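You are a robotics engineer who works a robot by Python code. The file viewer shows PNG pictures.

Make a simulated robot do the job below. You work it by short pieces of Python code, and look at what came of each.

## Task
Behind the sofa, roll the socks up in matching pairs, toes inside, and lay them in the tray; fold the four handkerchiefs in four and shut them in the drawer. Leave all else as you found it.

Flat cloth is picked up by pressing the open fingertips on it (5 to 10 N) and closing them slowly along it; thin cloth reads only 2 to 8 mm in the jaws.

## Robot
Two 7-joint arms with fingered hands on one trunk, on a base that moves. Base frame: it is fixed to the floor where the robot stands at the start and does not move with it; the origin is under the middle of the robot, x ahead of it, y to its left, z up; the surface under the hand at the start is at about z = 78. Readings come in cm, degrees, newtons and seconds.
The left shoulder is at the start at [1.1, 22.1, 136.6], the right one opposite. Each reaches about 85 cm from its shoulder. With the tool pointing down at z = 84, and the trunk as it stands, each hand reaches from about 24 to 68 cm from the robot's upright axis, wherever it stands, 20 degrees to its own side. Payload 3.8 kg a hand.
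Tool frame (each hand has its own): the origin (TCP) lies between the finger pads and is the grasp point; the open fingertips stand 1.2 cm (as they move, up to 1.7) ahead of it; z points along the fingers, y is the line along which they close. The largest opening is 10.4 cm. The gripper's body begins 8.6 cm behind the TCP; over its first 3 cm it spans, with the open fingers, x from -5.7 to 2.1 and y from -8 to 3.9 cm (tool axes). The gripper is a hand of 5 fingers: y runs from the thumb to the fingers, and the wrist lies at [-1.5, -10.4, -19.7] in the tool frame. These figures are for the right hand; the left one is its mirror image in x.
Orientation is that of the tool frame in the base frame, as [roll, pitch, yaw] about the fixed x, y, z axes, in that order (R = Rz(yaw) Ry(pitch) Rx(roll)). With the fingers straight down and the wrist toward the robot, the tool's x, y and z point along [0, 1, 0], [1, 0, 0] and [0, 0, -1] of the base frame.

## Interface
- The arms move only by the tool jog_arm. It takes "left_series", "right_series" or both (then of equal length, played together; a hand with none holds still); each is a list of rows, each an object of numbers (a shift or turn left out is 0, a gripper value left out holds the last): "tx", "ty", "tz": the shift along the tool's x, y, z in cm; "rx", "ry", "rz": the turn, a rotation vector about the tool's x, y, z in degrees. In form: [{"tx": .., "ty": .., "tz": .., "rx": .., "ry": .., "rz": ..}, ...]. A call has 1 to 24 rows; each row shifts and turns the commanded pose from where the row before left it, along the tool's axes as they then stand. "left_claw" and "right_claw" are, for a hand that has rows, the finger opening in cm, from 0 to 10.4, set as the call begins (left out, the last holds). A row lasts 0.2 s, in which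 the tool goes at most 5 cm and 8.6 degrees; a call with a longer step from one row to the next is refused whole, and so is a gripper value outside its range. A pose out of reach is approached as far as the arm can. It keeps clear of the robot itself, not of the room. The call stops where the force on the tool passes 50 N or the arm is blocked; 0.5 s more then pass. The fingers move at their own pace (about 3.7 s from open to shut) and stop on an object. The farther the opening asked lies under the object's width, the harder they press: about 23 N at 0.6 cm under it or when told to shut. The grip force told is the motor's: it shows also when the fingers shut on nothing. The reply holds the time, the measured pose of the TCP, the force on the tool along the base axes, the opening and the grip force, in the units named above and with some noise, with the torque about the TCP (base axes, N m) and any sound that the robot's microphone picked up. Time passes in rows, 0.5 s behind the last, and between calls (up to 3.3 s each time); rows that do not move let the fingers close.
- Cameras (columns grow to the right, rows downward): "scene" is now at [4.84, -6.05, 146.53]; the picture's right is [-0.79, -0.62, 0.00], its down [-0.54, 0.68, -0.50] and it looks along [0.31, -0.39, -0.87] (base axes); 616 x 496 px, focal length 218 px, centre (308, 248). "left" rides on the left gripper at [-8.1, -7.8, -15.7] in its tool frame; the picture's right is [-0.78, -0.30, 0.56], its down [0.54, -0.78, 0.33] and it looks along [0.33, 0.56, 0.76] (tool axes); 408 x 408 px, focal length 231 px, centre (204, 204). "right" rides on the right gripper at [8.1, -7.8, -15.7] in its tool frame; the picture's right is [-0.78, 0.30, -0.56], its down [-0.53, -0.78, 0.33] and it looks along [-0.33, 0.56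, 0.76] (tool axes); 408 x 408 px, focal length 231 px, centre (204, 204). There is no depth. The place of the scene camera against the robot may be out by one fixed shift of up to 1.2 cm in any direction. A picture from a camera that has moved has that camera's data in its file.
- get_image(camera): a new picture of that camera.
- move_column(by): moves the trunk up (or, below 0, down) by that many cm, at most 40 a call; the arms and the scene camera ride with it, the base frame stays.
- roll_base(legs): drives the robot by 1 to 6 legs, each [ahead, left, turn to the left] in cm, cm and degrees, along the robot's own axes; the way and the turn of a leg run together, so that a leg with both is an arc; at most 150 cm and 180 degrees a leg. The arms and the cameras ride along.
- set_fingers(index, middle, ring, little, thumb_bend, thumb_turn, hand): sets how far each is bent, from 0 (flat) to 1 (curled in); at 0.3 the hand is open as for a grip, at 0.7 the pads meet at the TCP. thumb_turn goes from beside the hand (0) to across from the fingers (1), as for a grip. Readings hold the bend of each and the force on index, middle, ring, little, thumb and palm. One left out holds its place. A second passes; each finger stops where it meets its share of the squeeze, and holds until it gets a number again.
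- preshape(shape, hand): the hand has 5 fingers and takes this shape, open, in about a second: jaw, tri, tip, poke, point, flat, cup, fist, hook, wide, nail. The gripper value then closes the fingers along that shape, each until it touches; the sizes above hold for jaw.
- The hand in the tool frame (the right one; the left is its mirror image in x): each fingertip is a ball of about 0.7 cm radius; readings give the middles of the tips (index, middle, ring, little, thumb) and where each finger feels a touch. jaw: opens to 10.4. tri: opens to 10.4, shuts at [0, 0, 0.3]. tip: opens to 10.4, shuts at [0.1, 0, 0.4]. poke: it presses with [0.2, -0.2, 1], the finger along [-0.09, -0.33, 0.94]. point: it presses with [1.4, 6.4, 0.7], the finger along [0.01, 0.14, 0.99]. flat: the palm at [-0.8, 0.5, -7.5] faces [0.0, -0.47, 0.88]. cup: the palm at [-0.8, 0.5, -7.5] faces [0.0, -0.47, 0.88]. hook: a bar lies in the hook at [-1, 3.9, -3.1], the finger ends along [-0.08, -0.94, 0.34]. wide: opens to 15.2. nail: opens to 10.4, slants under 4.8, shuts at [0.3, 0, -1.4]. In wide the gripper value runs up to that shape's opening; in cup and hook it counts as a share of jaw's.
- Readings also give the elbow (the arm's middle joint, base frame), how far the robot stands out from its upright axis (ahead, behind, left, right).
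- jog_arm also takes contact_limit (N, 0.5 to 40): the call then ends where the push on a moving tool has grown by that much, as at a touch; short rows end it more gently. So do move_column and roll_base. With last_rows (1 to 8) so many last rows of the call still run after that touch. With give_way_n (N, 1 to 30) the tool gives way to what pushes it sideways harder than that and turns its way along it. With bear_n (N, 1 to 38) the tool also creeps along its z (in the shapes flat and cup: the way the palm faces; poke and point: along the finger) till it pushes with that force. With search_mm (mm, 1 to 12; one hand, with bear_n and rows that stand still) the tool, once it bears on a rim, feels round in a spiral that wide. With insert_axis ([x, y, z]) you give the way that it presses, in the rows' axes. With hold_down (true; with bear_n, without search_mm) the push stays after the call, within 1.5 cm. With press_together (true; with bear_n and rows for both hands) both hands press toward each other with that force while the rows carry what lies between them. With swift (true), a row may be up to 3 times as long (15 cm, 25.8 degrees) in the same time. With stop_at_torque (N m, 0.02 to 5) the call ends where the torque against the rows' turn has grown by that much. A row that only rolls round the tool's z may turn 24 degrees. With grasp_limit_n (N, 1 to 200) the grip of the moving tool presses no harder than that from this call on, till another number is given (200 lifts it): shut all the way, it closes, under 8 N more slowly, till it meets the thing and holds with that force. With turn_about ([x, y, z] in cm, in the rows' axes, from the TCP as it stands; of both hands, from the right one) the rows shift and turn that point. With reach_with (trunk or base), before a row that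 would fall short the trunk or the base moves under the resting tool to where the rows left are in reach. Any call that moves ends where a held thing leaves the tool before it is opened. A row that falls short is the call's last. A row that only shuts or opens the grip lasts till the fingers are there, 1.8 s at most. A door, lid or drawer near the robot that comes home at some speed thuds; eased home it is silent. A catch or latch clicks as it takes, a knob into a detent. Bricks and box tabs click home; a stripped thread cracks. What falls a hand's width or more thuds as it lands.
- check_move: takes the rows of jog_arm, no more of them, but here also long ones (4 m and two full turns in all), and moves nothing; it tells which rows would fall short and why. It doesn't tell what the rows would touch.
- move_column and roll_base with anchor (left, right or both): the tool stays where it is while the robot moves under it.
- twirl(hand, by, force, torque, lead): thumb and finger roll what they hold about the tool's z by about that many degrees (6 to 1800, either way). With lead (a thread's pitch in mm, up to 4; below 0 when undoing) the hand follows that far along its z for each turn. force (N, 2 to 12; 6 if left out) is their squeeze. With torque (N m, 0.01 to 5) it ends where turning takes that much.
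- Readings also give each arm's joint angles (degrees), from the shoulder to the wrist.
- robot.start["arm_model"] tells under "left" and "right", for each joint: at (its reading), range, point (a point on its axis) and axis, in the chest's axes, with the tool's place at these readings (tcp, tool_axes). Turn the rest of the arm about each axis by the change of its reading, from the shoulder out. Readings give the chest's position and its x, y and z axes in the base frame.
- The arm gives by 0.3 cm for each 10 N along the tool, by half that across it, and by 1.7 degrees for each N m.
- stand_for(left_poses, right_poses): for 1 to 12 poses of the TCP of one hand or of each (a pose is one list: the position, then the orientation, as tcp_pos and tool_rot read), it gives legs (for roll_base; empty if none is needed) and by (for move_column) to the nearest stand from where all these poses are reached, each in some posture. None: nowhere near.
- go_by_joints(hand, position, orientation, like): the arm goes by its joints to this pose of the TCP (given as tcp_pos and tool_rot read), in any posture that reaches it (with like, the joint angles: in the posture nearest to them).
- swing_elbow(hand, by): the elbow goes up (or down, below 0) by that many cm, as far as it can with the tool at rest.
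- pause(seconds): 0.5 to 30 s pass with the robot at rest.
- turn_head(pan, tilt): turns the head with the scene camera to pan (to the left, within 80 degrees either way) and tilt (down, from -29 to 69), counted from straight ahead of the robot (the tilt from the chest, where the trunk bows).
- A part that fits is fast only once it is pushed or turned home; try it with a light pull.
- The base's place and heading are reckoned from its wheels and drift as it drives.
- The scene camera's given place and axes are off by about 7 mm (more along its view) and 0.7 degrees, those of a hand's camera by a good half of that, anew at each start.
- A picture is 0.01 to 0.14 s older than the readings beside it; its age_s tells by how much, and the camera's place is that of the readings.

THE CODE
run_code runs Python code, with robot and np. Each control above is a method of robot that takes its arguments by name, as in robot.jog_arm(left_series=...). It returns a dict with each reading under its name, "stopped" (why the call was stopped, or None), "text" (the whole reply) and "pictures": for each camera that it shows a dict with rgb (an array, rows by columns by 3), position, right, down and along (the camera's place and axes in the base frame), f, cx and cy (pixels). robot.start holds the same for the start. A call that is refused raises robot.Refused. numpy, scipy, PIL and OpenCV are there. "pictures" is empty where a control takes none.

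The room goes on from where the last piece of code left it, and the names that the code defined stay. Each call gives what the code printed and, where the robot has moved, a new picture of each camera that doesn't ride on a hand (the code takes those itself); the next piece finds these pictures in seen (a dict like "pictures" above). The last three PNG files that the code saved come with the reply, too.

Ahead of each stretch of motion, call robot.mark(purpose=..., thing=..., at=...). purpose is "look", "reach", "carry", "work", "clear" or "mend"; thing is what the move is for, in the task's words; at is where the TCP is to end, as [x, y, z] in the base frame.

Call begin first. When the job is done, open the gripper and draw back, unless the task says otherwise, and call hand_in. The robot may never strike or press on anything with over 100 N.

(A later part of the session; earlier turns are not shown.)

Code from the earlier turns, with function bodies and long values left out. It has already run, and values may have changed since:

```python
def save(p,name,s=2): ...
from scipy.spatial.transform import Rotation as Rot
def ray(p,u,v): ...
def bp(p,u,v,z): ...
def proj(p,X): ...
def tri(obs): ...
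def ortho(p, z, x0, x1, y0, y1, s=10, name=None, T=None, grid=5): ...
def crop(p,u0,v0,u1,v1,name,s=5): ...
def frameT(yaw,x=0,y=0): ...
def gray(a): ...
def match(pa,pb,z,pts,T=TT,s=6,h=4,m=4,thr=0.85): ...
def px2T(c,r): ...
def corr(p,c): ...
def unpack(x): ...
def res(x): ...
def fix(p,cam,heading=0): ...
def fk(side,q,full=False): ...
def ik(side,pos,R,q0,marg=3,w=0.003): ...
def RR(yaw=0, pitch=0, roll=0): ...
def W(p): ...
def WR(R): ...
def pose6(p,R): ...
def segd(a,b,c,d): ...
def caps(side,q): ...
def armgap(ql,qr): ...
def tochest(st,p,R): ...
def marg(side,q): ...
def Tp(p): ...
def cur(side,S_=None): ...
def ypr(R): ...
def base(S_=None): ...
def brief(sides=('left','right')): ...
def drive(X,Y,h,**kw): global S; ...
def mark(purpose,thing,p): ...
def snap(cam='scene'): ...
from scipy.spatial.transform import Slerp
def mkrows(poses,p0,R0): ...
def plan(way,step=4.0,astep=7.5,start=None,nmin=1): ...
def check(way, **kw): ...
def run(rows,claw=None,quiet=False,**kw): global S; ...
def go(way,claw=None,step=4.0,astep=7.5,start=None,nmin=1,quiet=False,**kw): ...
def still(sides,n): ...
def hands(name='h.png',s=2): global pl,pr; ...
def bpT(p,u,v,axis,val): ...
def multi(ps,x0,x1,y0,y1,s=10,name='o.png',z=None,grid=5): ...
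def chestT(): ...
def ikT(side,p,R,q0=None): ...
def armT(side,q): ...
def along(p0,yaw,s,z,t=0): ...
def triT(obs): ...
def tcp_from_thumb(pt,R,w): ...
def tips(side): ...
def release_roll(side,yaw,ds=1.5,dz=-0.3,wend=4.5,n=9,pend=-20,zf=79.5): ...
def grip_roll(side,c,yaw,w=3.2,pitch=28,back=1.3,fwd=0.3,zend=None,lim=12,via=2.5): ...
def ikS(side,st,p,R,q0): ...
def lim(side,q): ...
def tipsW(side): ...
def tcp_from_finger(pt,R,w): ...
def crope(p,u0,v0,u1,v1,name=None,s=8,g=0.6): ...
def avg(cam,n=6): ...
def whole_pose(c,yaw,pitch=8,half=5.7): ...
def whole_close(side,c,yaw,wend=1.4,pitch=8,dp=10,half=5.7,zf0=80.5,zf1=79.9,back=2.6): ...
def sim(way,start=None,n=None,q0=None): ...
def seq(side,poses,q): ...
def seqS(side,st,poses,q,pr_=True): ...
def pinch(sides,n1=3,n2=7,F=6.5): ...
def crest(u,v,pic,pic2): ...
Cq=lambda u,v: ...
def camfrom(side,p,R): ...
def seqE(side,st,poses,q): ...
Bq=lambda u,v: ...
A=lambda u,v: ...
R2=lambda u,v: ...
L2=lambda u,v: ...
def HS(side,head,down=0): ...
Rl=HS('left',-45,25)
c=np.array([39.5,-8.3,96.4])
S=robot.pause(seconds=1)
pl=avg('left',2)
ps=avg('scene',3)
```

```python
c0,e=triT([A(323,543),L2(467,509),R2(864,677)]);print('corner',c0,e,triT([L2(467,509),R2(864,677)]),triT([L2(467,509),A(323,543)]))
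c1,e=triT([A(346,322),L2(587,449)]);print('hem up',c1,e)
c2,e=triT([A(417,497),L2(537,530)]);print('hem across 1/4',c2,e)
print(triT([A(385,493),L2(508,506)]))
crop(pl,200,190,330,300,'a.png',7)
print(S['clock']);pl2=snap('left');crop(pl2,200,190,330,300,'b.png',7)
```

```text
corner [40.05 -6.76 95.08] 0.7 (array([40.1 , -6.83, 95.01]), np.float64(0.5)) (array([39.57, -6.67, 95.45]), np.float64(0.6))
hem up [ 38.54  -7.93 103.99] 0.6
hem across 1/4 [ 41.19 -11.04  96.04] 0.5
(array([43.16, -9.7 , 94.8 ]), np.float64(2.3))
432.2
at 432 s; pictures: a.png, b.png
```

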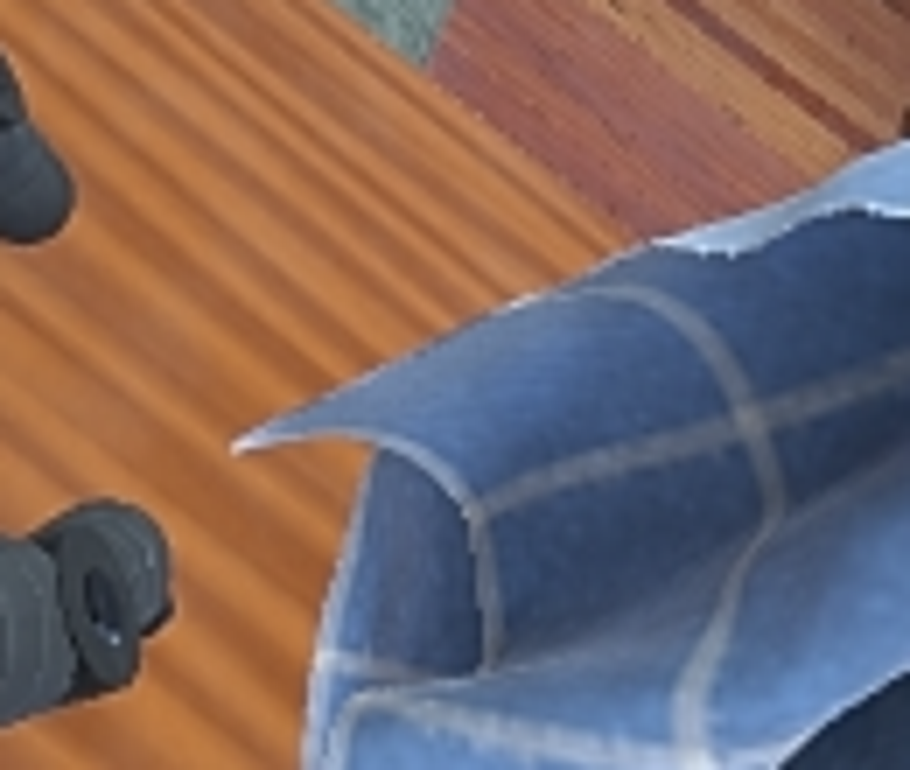

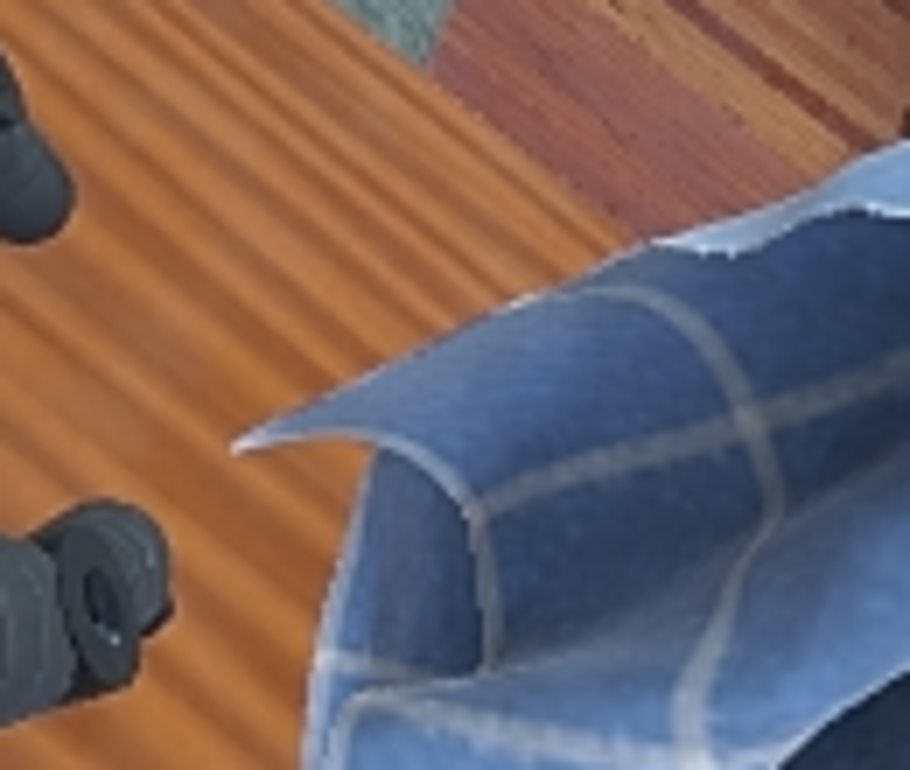

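```python
c=np.array([40.8,-7.95,96.9])
go({'left':[(c-Rl[:,2]*4.5,Rl),(c,Rl)]},step=1.6)
pl=snap('left');crop(pl,160,180,310,310,'a.png',6)
run(still(['left'],7),claw={'left':0},grasp_limit_n=13)
print(S['left_fingertips'])
pl=snap('left');crop(pl,160,180,310,310,'b.png',6);pr=snap('right');crop(pr,0,240,200,408,'c.png',5)
```

```text
t 434.1 stopped: None base [-19.6  -1.3  -0.2] chest [-18.9  -1.6 116.6] bow 7.2
  left [40.78 -7.96 96.91] ypr [ 45.1  -0.1 -65.1] F [-0.4 -0.5 -0.4] w 3.44 g 0.0 ff [0.0, 0.0, 0.1, 0.1, 0.0, 0.0] q [41, 10, -51, 102, -20, -68, 128]
  ! left joints allow a turn about the tool's z of: [220.0, -80.0]
t 436.8 stopped: None base [-19.6  -1.3  -0.2] chest [-18.9  -1.6 116.6] bow 7.2
  left [40.79 -7.93 96.89] ypr [ 45.1  -0.1 -65.1] F [-0.4 -0.5 -0.3] w 0.0 g 13.2 ff [0.0, 0.0, 0.0, 0.1, 0.0, 0.0] q [41, 10, -51, 102, -20, -68, 128]
  ! left joints allow a turn about the tool's z of: [220.0, -80.0]
[[-0.71, 0.44, 0.52], [1.17, -0.17, 0.42], [2.79, -0.01, -0.01], [4.29, 0.18, -1.2], [0.06, -0.7, 0.36]]
at 439 s; pictures: scene, a.png, b.png, c.png
```

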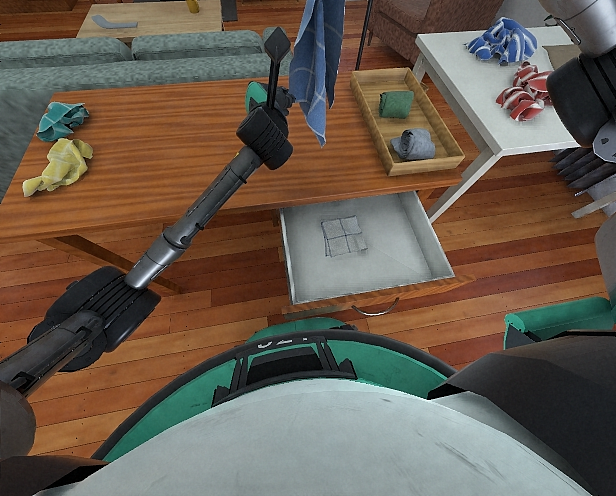

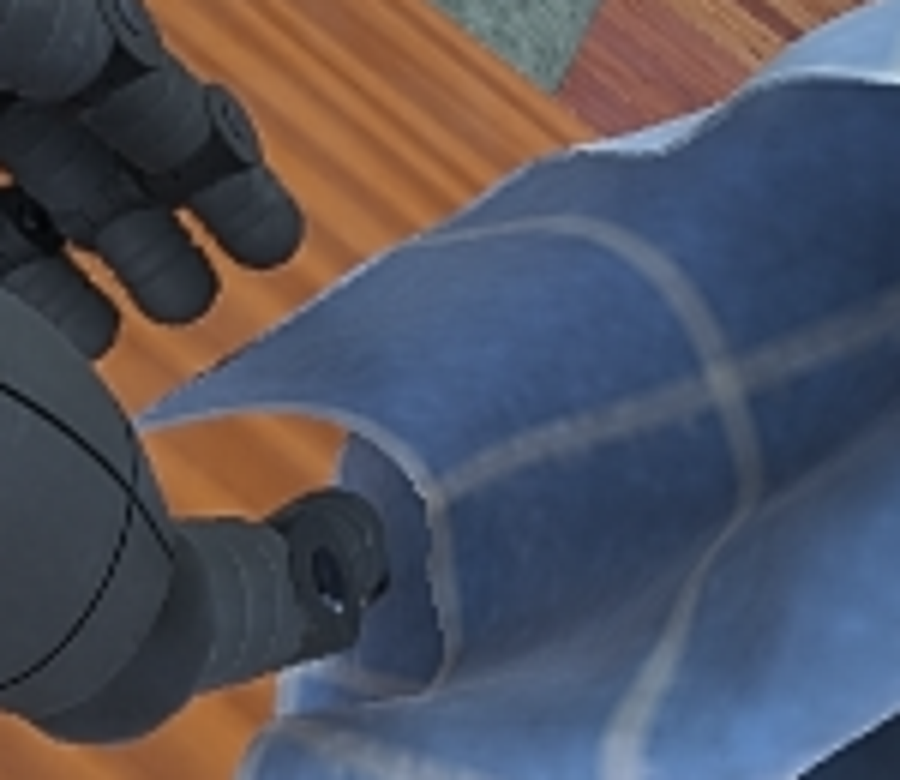

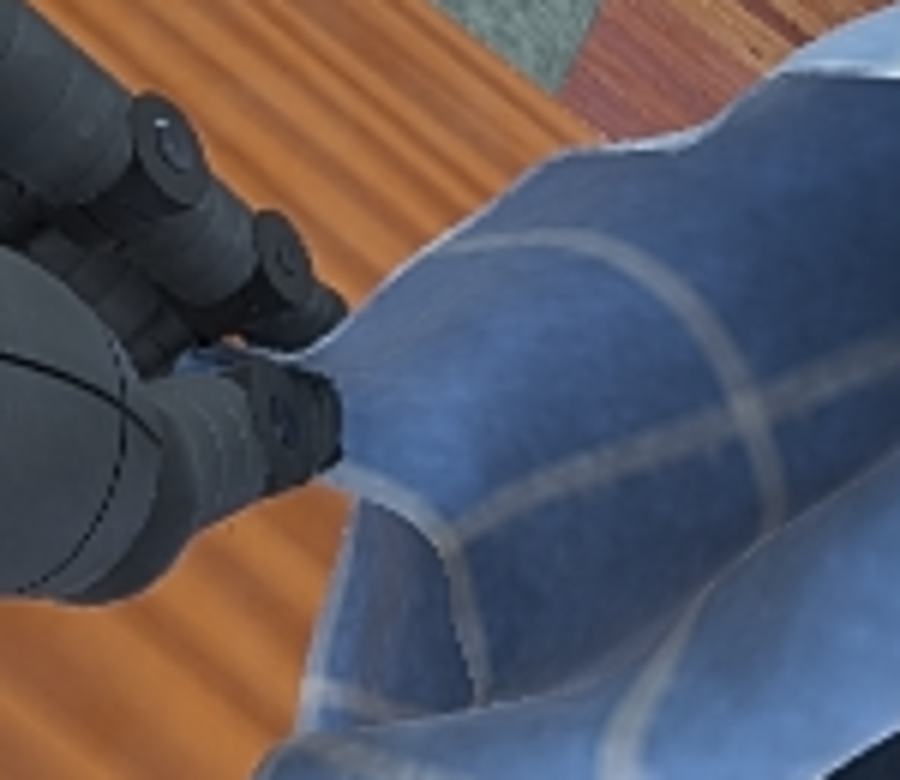

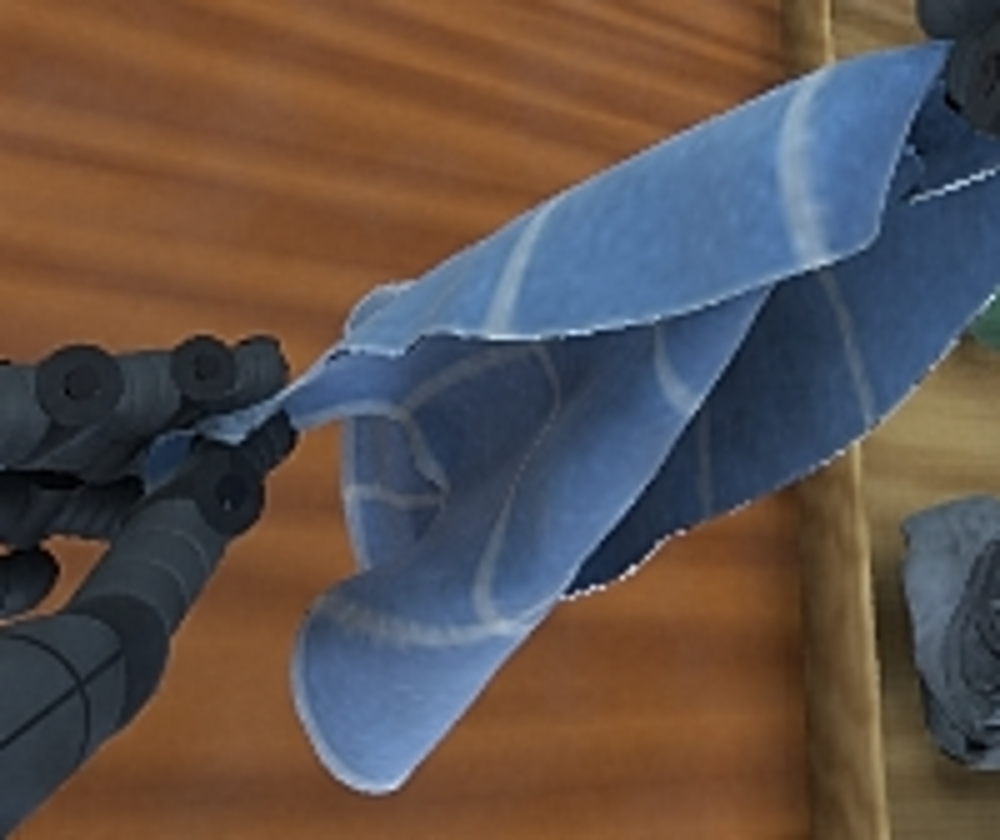

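```python
pL,RL=cur('left');pR,RRt=cur('right')
def level(pL,pR,midE,dE,n=4):
    m0=(pL+pR)/2;d0=pL-pR;L0=np.linalg.norm(d0);u0=d0/L0;u1=np.array([0,1.,0]);out=[]
    ax=np.cross(u0,u1);an=np.arccos(u0@u1);ax/=np.linalg.norm(ax)
    for i in range(1,n+1):
        f=i/n;u=Rot.from_rotvec(ax*an*f).apply(u0);L=L0+(dE-L0)*f;m=m0+(np.array(midE)-m0)*f
        out.append((m+u*L/2,m-u*L/2))
    return out
def sl(R0,R1,f): return Slerp([0,1],Rot.from_matrix([R0,R1]))(f).as_matrix()
pts=level(pL,pR,(35,-8,105.5),20.3)
way={'left':[(a,sl(RL,RR(-20,12,-8),(i+1)/4)) for i,(a,b) in enumerate(pts)],'right':[(b,sl(RRt,RR(22,8,0),(i+1)/4)) for i,(a,b) in enumerate(pts)]}
Q=sim(way);check(way)
```

```text
0 l [40. -7. 97.] e0.0 38j4 [ 43  15 -51 106 -14 -67 120] r [ 40. -15. 116.] e0.0 18j6 [ 89  37 -58 109  32 -97  62] gap 8.9
 2 l [39. -4. 98.] e0.0 33j4 [ 47  24 -51 111   0 -66 106] r [ 39. -16. 114.] e0.0 23j6 [ 86  42 -55 112  38 -92  56] gap 8.9
 4 l [ 38.  -2. 100.] e0.0 30j4 [ 53  32 -51 114  15 -65  91] r [ 38. -17. 112.] e0.0 28j6 [ 83  47 -52 114  45 -87  50] gap 8.3
 6 l [ 37.  -0. 101.] e0.0 29j4 [ 60  37 -52 115  29 -66  75] r [ 37. -18. 110.] e0.0 30j4 [ 79  51 -51 114  52 -82  43] gap 8.5
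 8 l [ 36.   1. 103.] e0.0 29j4 [ 67  39 -52 115  41 -70  59] r [ 36. -18. 108.] e0.0 30j4 [ 76  54 -50 114  58 -77  36] gap 9.0
10 l [ 35.   2. 106.] e0.0 32j4 [ 74  38 -53 112  51 -75  44] r [ 35. -18. 106.] e0.0 31j4 [ 74  56 -50 113  64 -74  29] gap 9.8
10 l [ 35.   2. 106.] e0.0 32j4 [ 74  38 -53 112  51 -75  44] r [ 35. -18. 106.] e0.0 31j4 [ 74  56 -50 113  64 -74  29] gap 9.8
check: every row is in reach
left fingertips at the last pose, as now bent (base frame): [[33.5, -10.7, 105.3], [34.3, -9.0, 105.0], [35.5, -7.7, 105.2], [36.5, -6.4, 106.2], [33.2, -9.5, 105.1]]
right fingertips at the last pose, as now bent (base frame): [[26.9, -28.0, 105.1], [27.1, -29.9, 105.1], [26.9, -31.7, 105.4], [27.0, -33.0, 106.7], [26.3, -29.0, 105.1]]
at 439 s; pictures: scene
```

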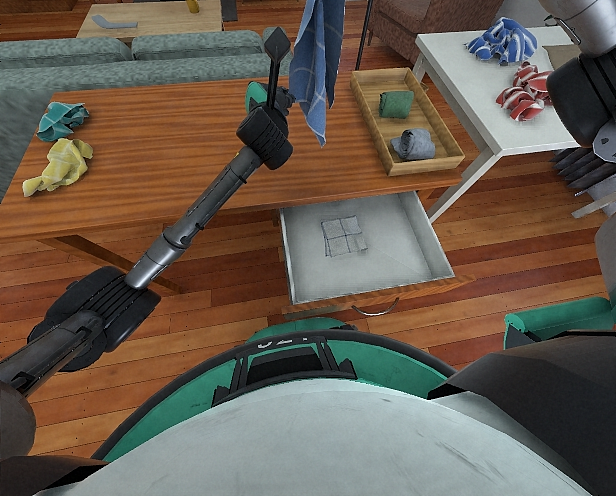

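```python
pts=level(pL,pR,(31.5,-8,105),20.3)
way={'left':[(a,sl(RL,RR(-20,12,-8),(i+1)/4)) for i,(a,b) in enumerate(pts)],'right':[(b,sl(RRt,RR(22,8,0),(i+1)/4)) for i,(a,b) in enumerate(pts)]}
mark('work','blue handkerchief',(31.5,2.2,105))
go(way,astep=6)
S=robot.pause(seconds=1)
ps=avg('scene',3);crop(ps,190,0,420,230,'sc.png',5);hands('h.png')
```

```text
t 442.0 stopped: None base [-19.6  -1.3  -0.2] chest [-18.9  -1.6 116.6] bow 7.2
  left [ 31.55   2.19 104.97] ypr [-20.2  12.1  -7.6] F [-0.3 -1.  -0.6] w 0.0 g 13.2 ff [0.1, 0.0, 0.0, 0.0, 0.0, 0.1] q [72, 41, -53, 120, 50, -78, 48]
  right [ 31.47 -18.13 105.04] ypr [21.6  7.7  0.1] F [0.5 0.4 0.2] w 0.0 g 13.1 ff [0.0, 0.0, 0.0, 0.2, 0.0, 0.0] q [72, 60, -49, 122, 64, -74, 33]
  ! left joints allow a turn about the tool's z of: [200.0, -130.0]
  ! right joints allow a turn about the tool's z of: [160.0, -190.0]
at 444 s; pictures: scene, sc.png, h.png
```

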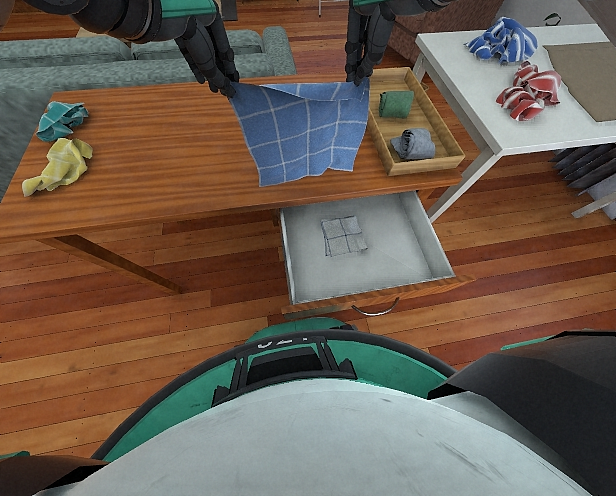

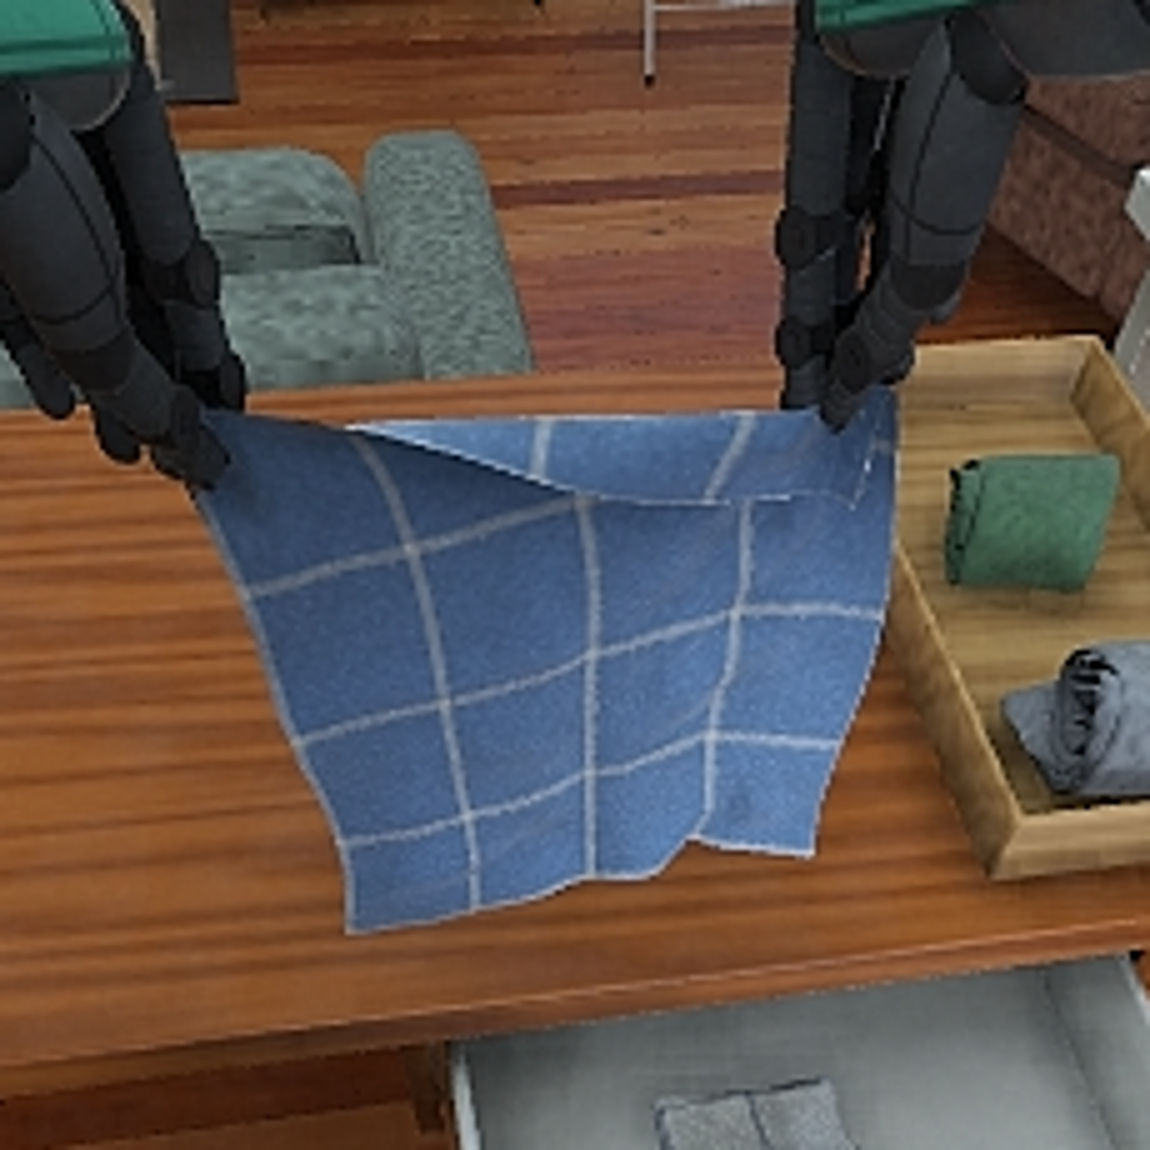

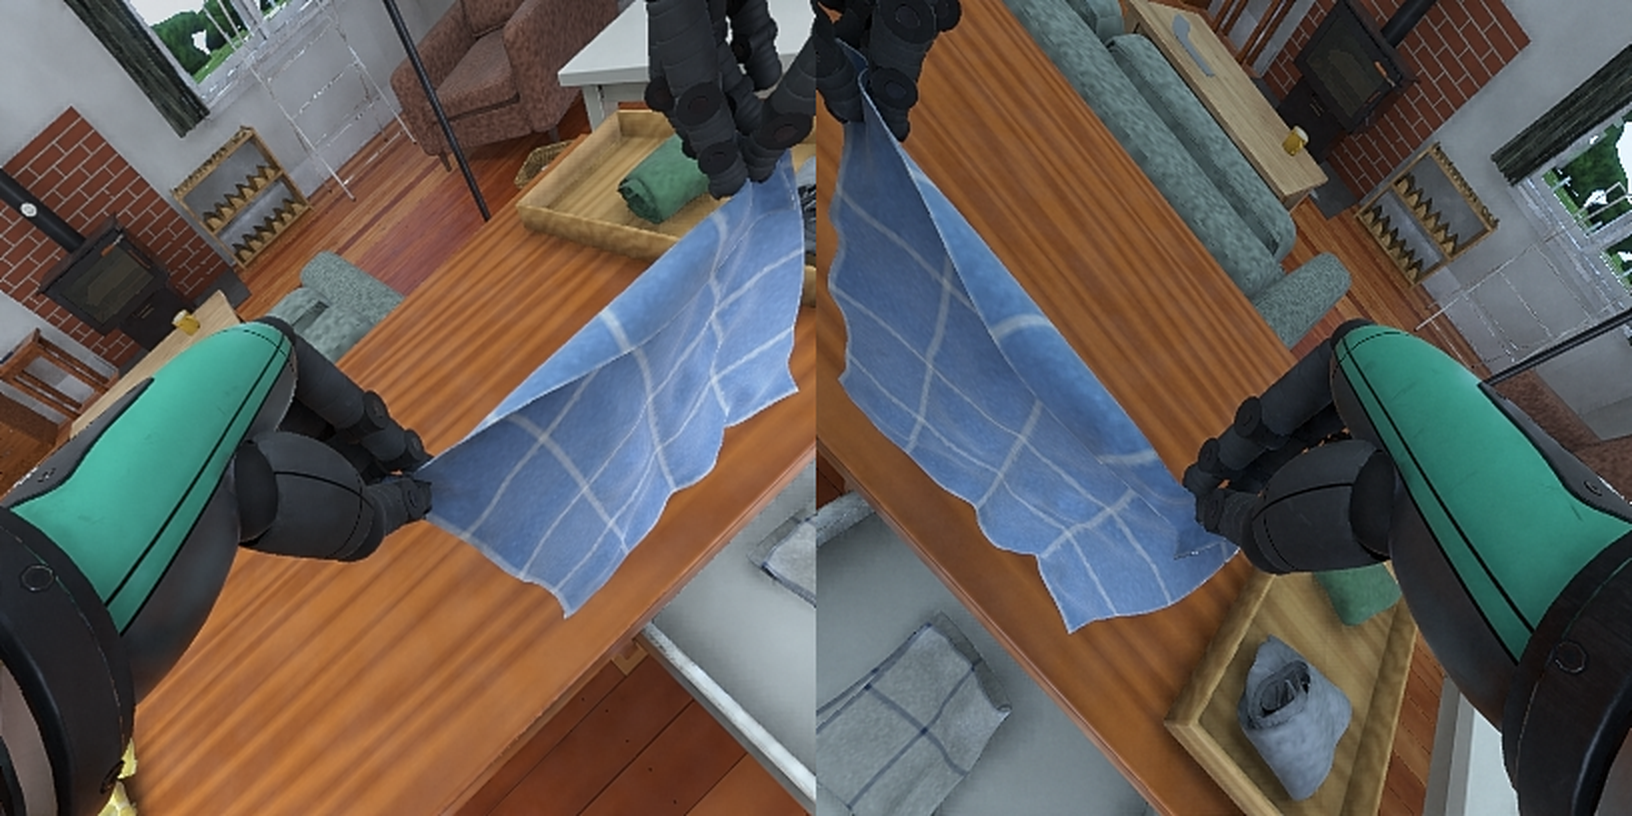

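```python
A=lambda u,v:(ps,190+u/5,v/5);R2=lambda u,v:(pr,(u-816)/2,v/2);L2=lambda u,v:(pl,u/2,v/2)
for nm,o in [('BL',[A(348,933),L2(567,617),R2(840,380)]),('BR',[A(815,856),L2(797,391),R2(1070,633)]),('flap corner',[A(853,508),R2(1175,557)]),('midL',[A(300,745),L2(518,577)]),('midR',[A(880,613),R2(1170,603)]),('centre',[A(590,655),L2(655,445),R2(990,445)])]:
    print(nm,triT(o))
print(cur('left')[0],cur('right')[0])
```

```text
BL (array([30.97,  1.83, 82.32]), np.float64(3.3))
BR (array([ 30.67, -21.97,  83.69]), np.float64(1.4))
flap corner (array([ 30.55, -19.49, 101.22]), np.float64(1.2))
midL (array([30.85,  1.74, 93.33]), np.float64(0.4))
midR (array([ 31.49, -22.24,  96.2 ]), np.float64(0.5))
centre (array([30.06, -9.44, 95.98]), np.float64(9.3))
[ 31.52506939   2.1954499  105.04      ] [ 31.49905713 -18.11189664 105.07      ]
at 444 s; pictures: none, as the robot has not moved
```

```python
yl,yr=2.1,-18.0
Lp=[(32,102.6,10),(35,100,8),(40,95.6,8),(45.5,91.6,12),(49.5,89.4,18)]
way={'left':[((x,yl,z),RR(-22,p_,-8)) for x,z,p_ in Lp],'right':[((x,yr,z-2.35),RR(22,p_-6)) for x,z,p_ in Lp]}
mark('work','blue handkerchief',(34.6,yl,80))
go(way,step=1.8)
ps=avg('scene',3);crop(ps,190,30,420,230,'sc.png',5);hands('h.png');multi([pl,pr,ps],26,56,-28,8,s=14,name='o.png',z=78.1)
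```

```text
t 447.2 stopped: None base [-19.6  -1.3  -0.2] chest [-18.9  -1.6 116.7] bow 7.2
  left [49.43  1.96 89.33] ypr [-22.   17.9  -8. ] F [-0.2 -1.  -0.5] w 0.0 g 12.7 ff [0.1, 0.0, 0.1, 0.0, 0.1, 0.1] q [65, 25, -59, 74, 46, -41, 24]
  right [ 49.46 -18.    87.07] ypr [22.2 12.2 -0.1] F [0.3 0.4 0.2] w 0.0 g 13.3 ff [0.0, 0.0, 0.0, 0.0, 0.0, 0.1] q [64, 36, -58, 74, 54, -44, 11]
  ! left joints allow a turn about the tool's z of: [60.0, -100.0]
  ! right joints allow a turn about the tool's z of: [110.0, -60.0]
at 447 s; pictures: scene, sc.png, h.png, o.png
```

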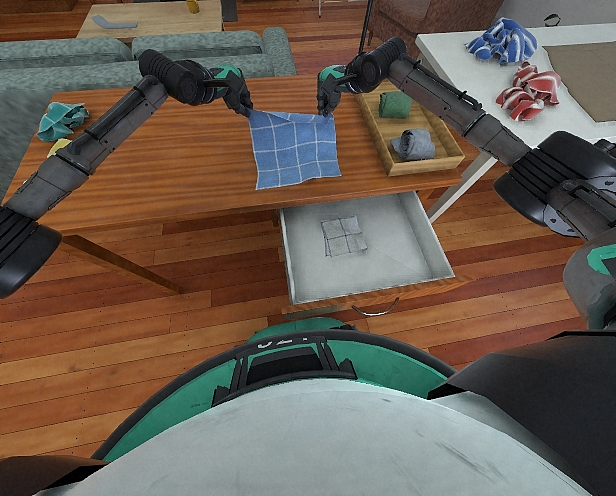

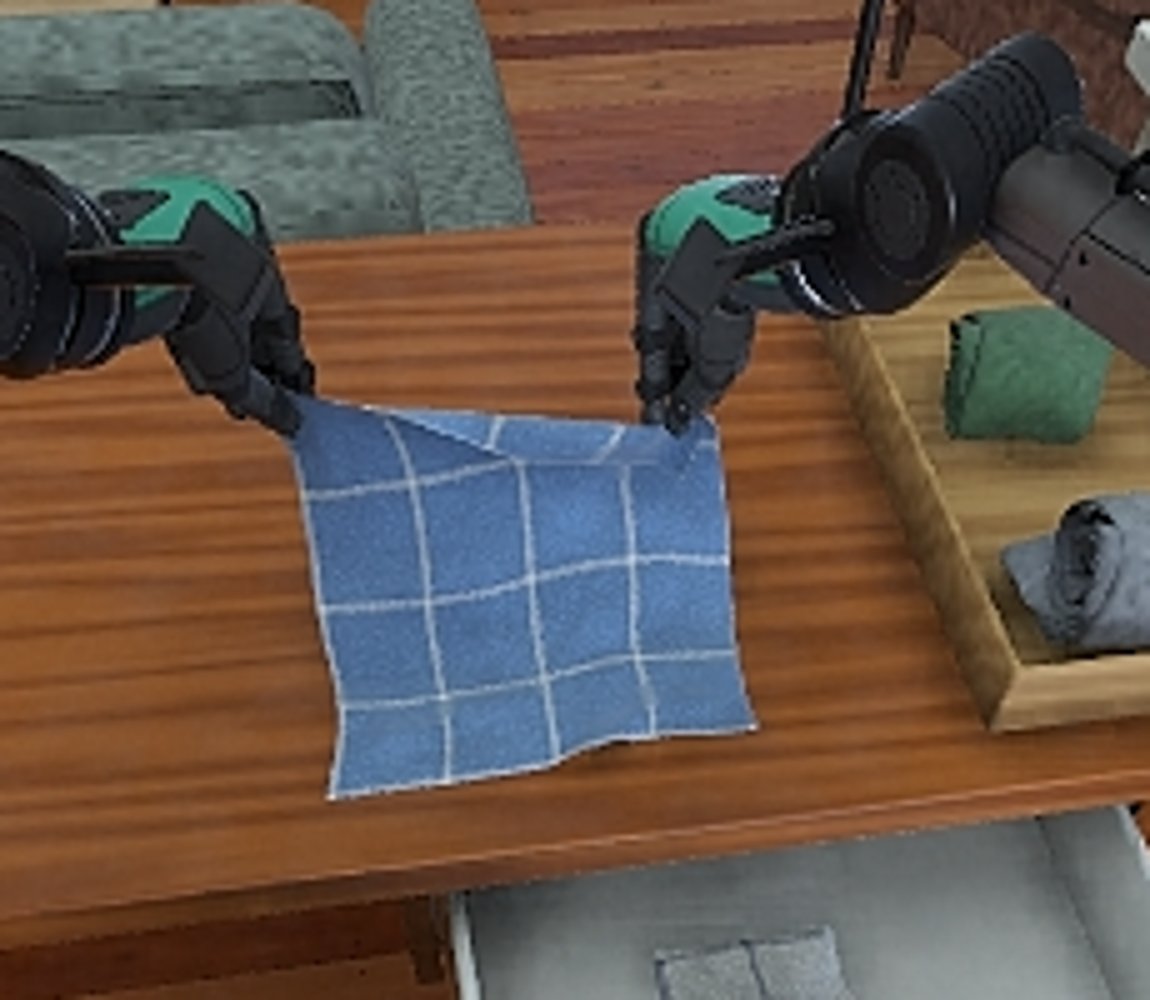

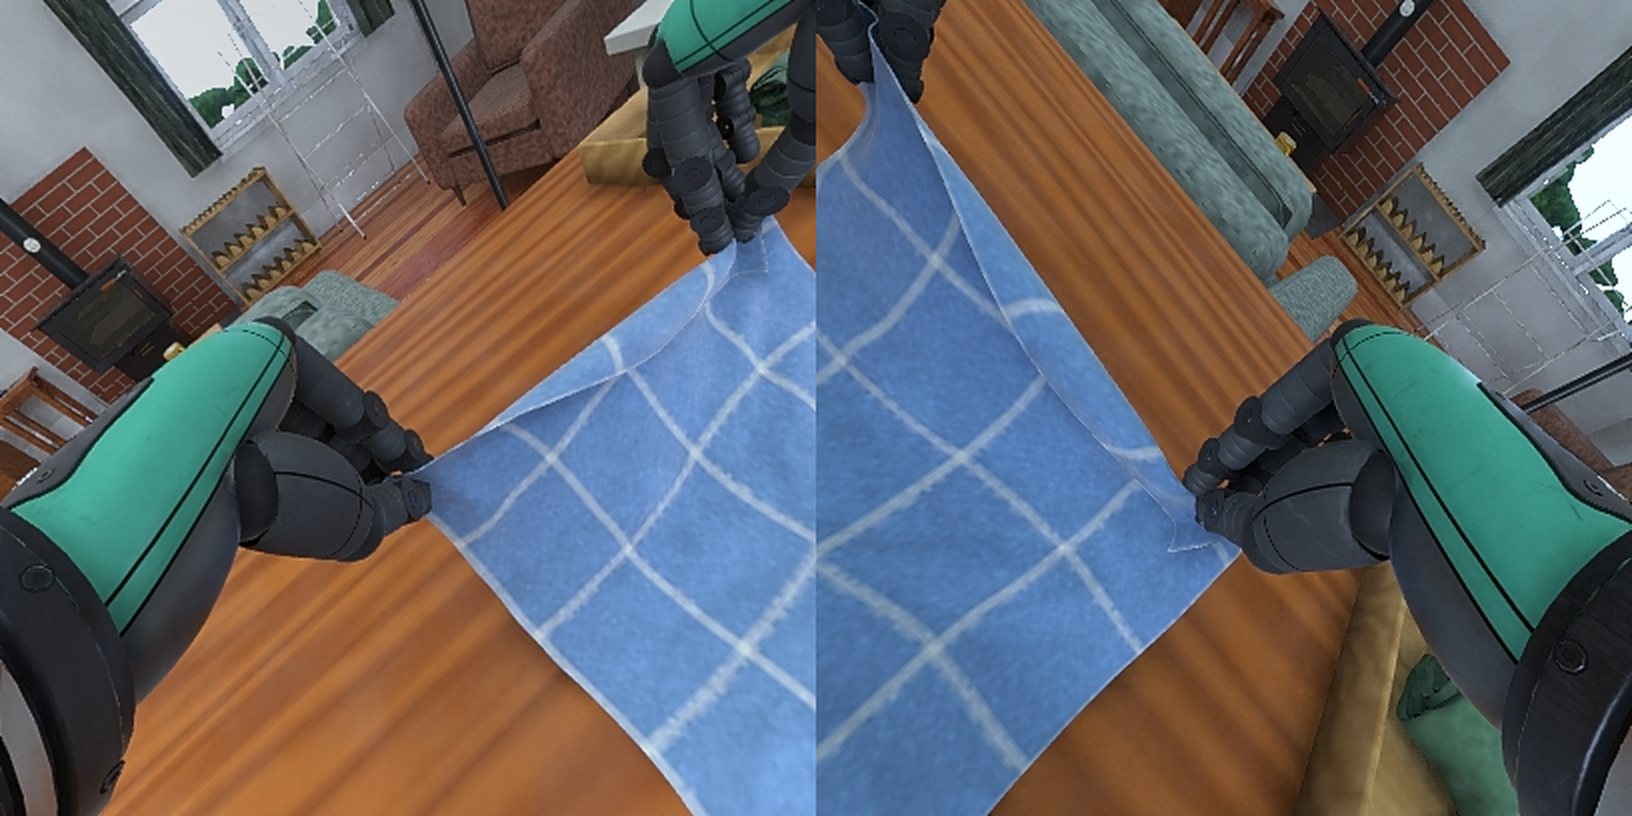

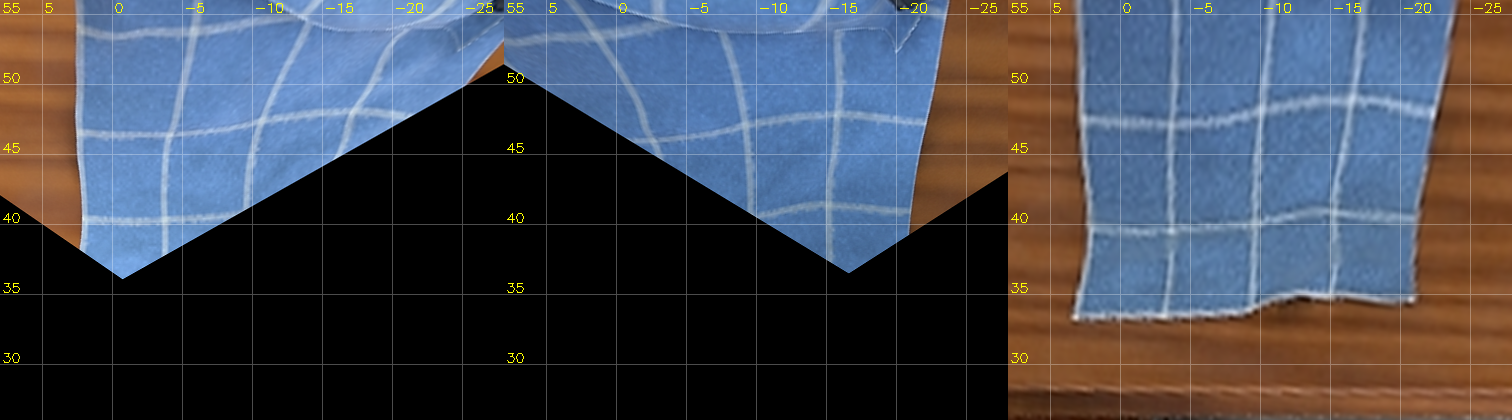

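```python
yl,yr=2.2,-17.7
Lp=[(46.3,88.9,20),(42,87.6,26),(38.2,84.8,32),(35.9,82.0,36)]
Rp=[(47.3,86.7,8),(43.6,85.7,0),(40.6,84.1,-8),(38.9,82.9,-15)]
go({'left':[((x,yl,z),RR(-25,p_,-6)) for x,z,p_ in Lp],'right':[((x,yr,z),RR(18,p_)) for x,z,p_ in Rp]},step=1.5,astep=4)
ps=avg('scene',3);crop(ps,200,90,390,220,'sc.png',6);hands('h.png');multi([pl,pr,ps],26,56,-28,8,s=14,name='o.png',z=78.1)
```

```text
t 449.9 stopped: None base [-19.6  -1.3  -0.2] chest [-18.9  -1.6 116.6] bow 7.2
  left [35.8   2.3  82.08] ypr [-25.1  35.8  -5.9] F [-0.2 -0.9 -0.4] w 0.0 g 13.0 ff [0.0, 0.1, 0.0, 0.0, 0.0, 0.1] q [26, 36, -46, 105, -1, -24, 47]
  right [ 38.91 -17.65  82.95] ypr [ 18.3 -15.2  -0.1] F [ 0.2  0.3 -0.1] w 0.0 g 13.2 ff [0.1, 0.0, 0.1, 0.0, 0.0, 0.0] q [66, 36, -64, 81, 57, -72, 21]
  ! left joints allow a turn about the tool's z of: [310.0, -80.0]
  ! right joints allow a turn about the tool's z of: [110.0, -70.0]
at 450 s; pictures: scene, sc.png, h.png, o.png
```

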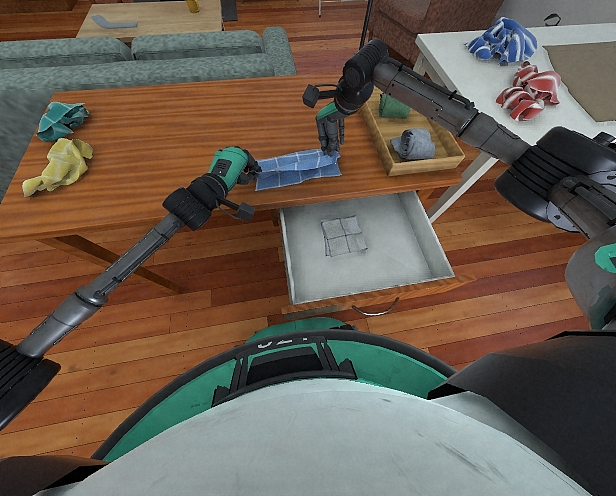

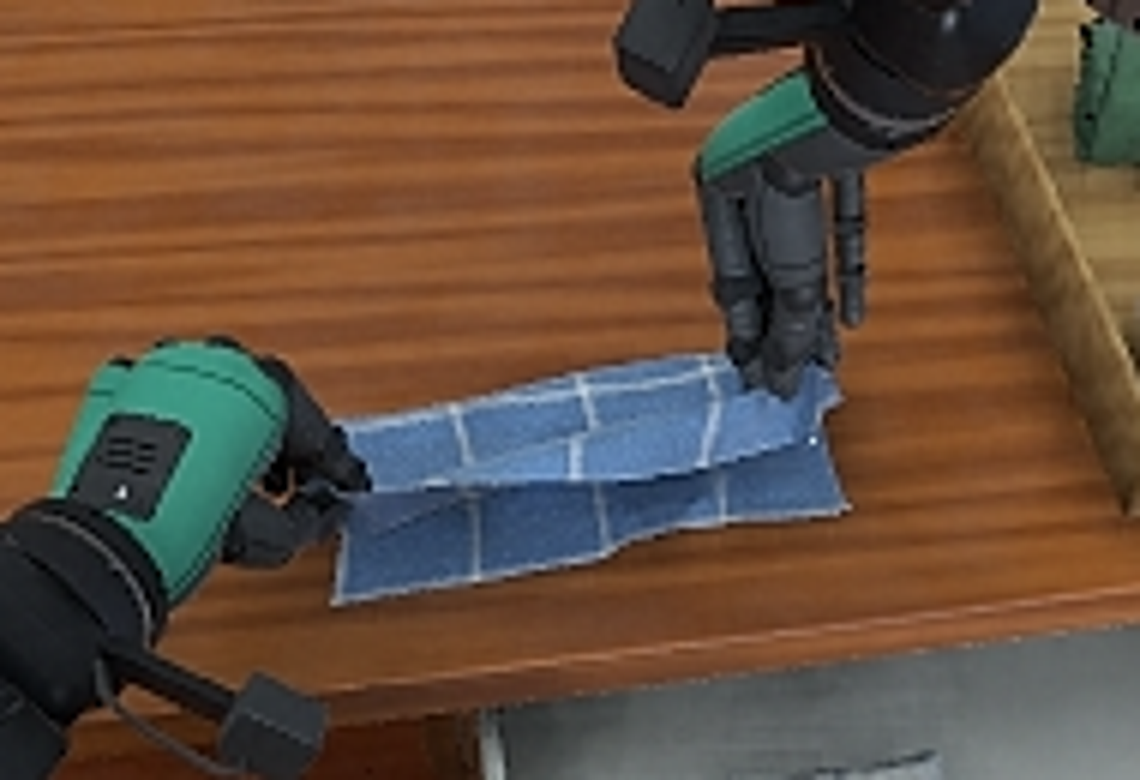

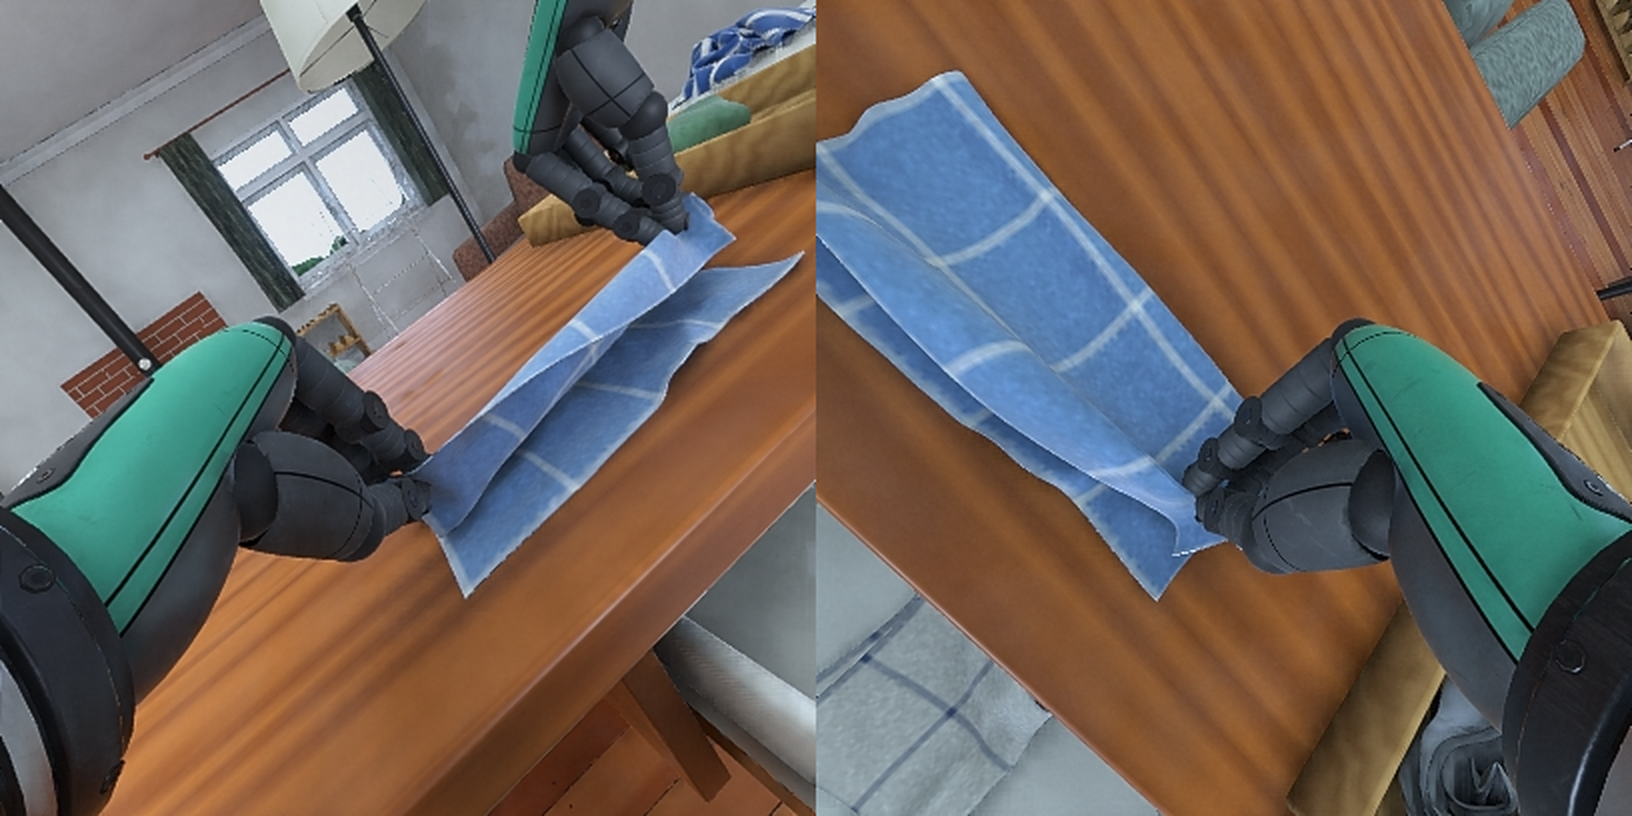

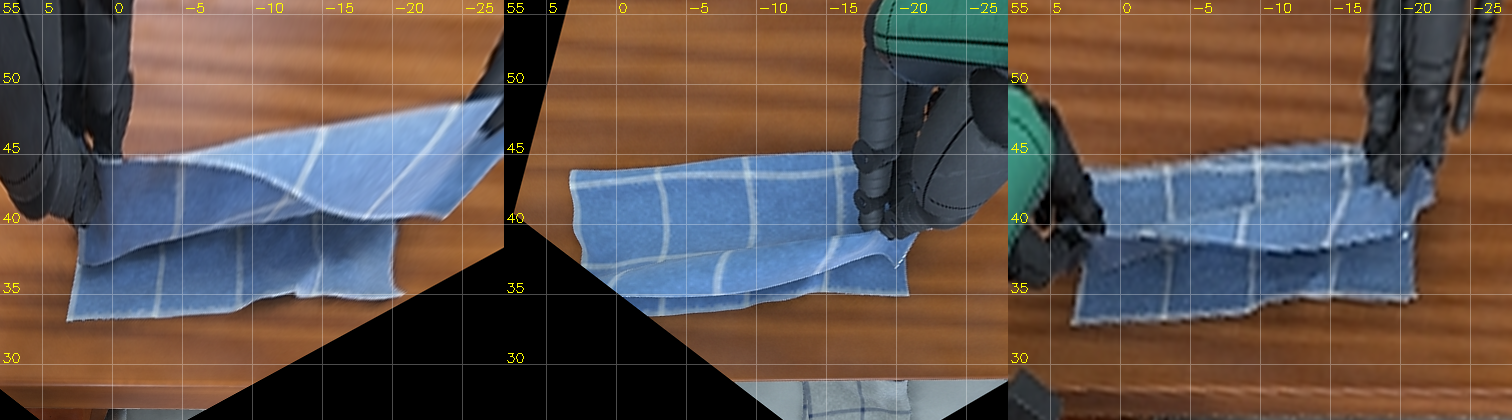

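```python
mark('mend','blue handkerchief',(35.9,yl,82))
Lp=[(38.5,86.5,30),(43.5,89.8,24),(48,90.0,20),(50.5,88.0,20),(46.5,87.5,22),(42.2,86.3,27),(38.5,84.0,32),(36.0,81.8,36)]
Rp=[(41,85.8,-8),(45,87.8,0),(49,87.8,6),(51.3,85.9,8),(47.6,85.4,6),(44,84.7,0),(41,83.5,-8),(39.1,82.6,-15)]
go({'left':[((x,yl,z),RR(-25,p_,-6)) for x,z,p_ in Lp],'right':[((x,yr,z),RR(18,p_)) for x,z,p_ in Rp]},step=1.6,astep=4)
ps=avg('scene',3);crop(ps,200,90,390,220,'sc.png',6);hands('h.png');multi([pl,pr,ps],26,56,-28,8,s=14,name='o.png',z=78.1)
```

```text
t 455.0 stopped: None base [-19.6  -1.3  -0.2] chest [-18.9  -1.6 116.7] bow 7.2
  left [36.05  2.24 81.78] ypr [-25.2  36.1  -6.1] F [-0.2 -1.  -0.5] w 0.0 g 13.1 ff [0.0, 0.0, 0.0, 0.1, 0.1, 0.1] q [26, 36, -46, 104, -1, -23, 46]
  right [ 39.08 -17.71  82.62] ypr [ 17.5 -15.    0.1] F [ 0.1  0.  -0.1] w 0.0 g 12.6 ff [0.1, 0.0, 0.1, 0.1, 0.0, 0.0] q [66, 36, -63, 81, 56, -72, 21]
  ! left joints allow a turn about the tool's z of: [310.0, -70.0]
  ! right joints allow a turn about the tool's z of: [100.0, -70.0]
at 455 s; pictures: scene, sc.png, h.png, o.png
```

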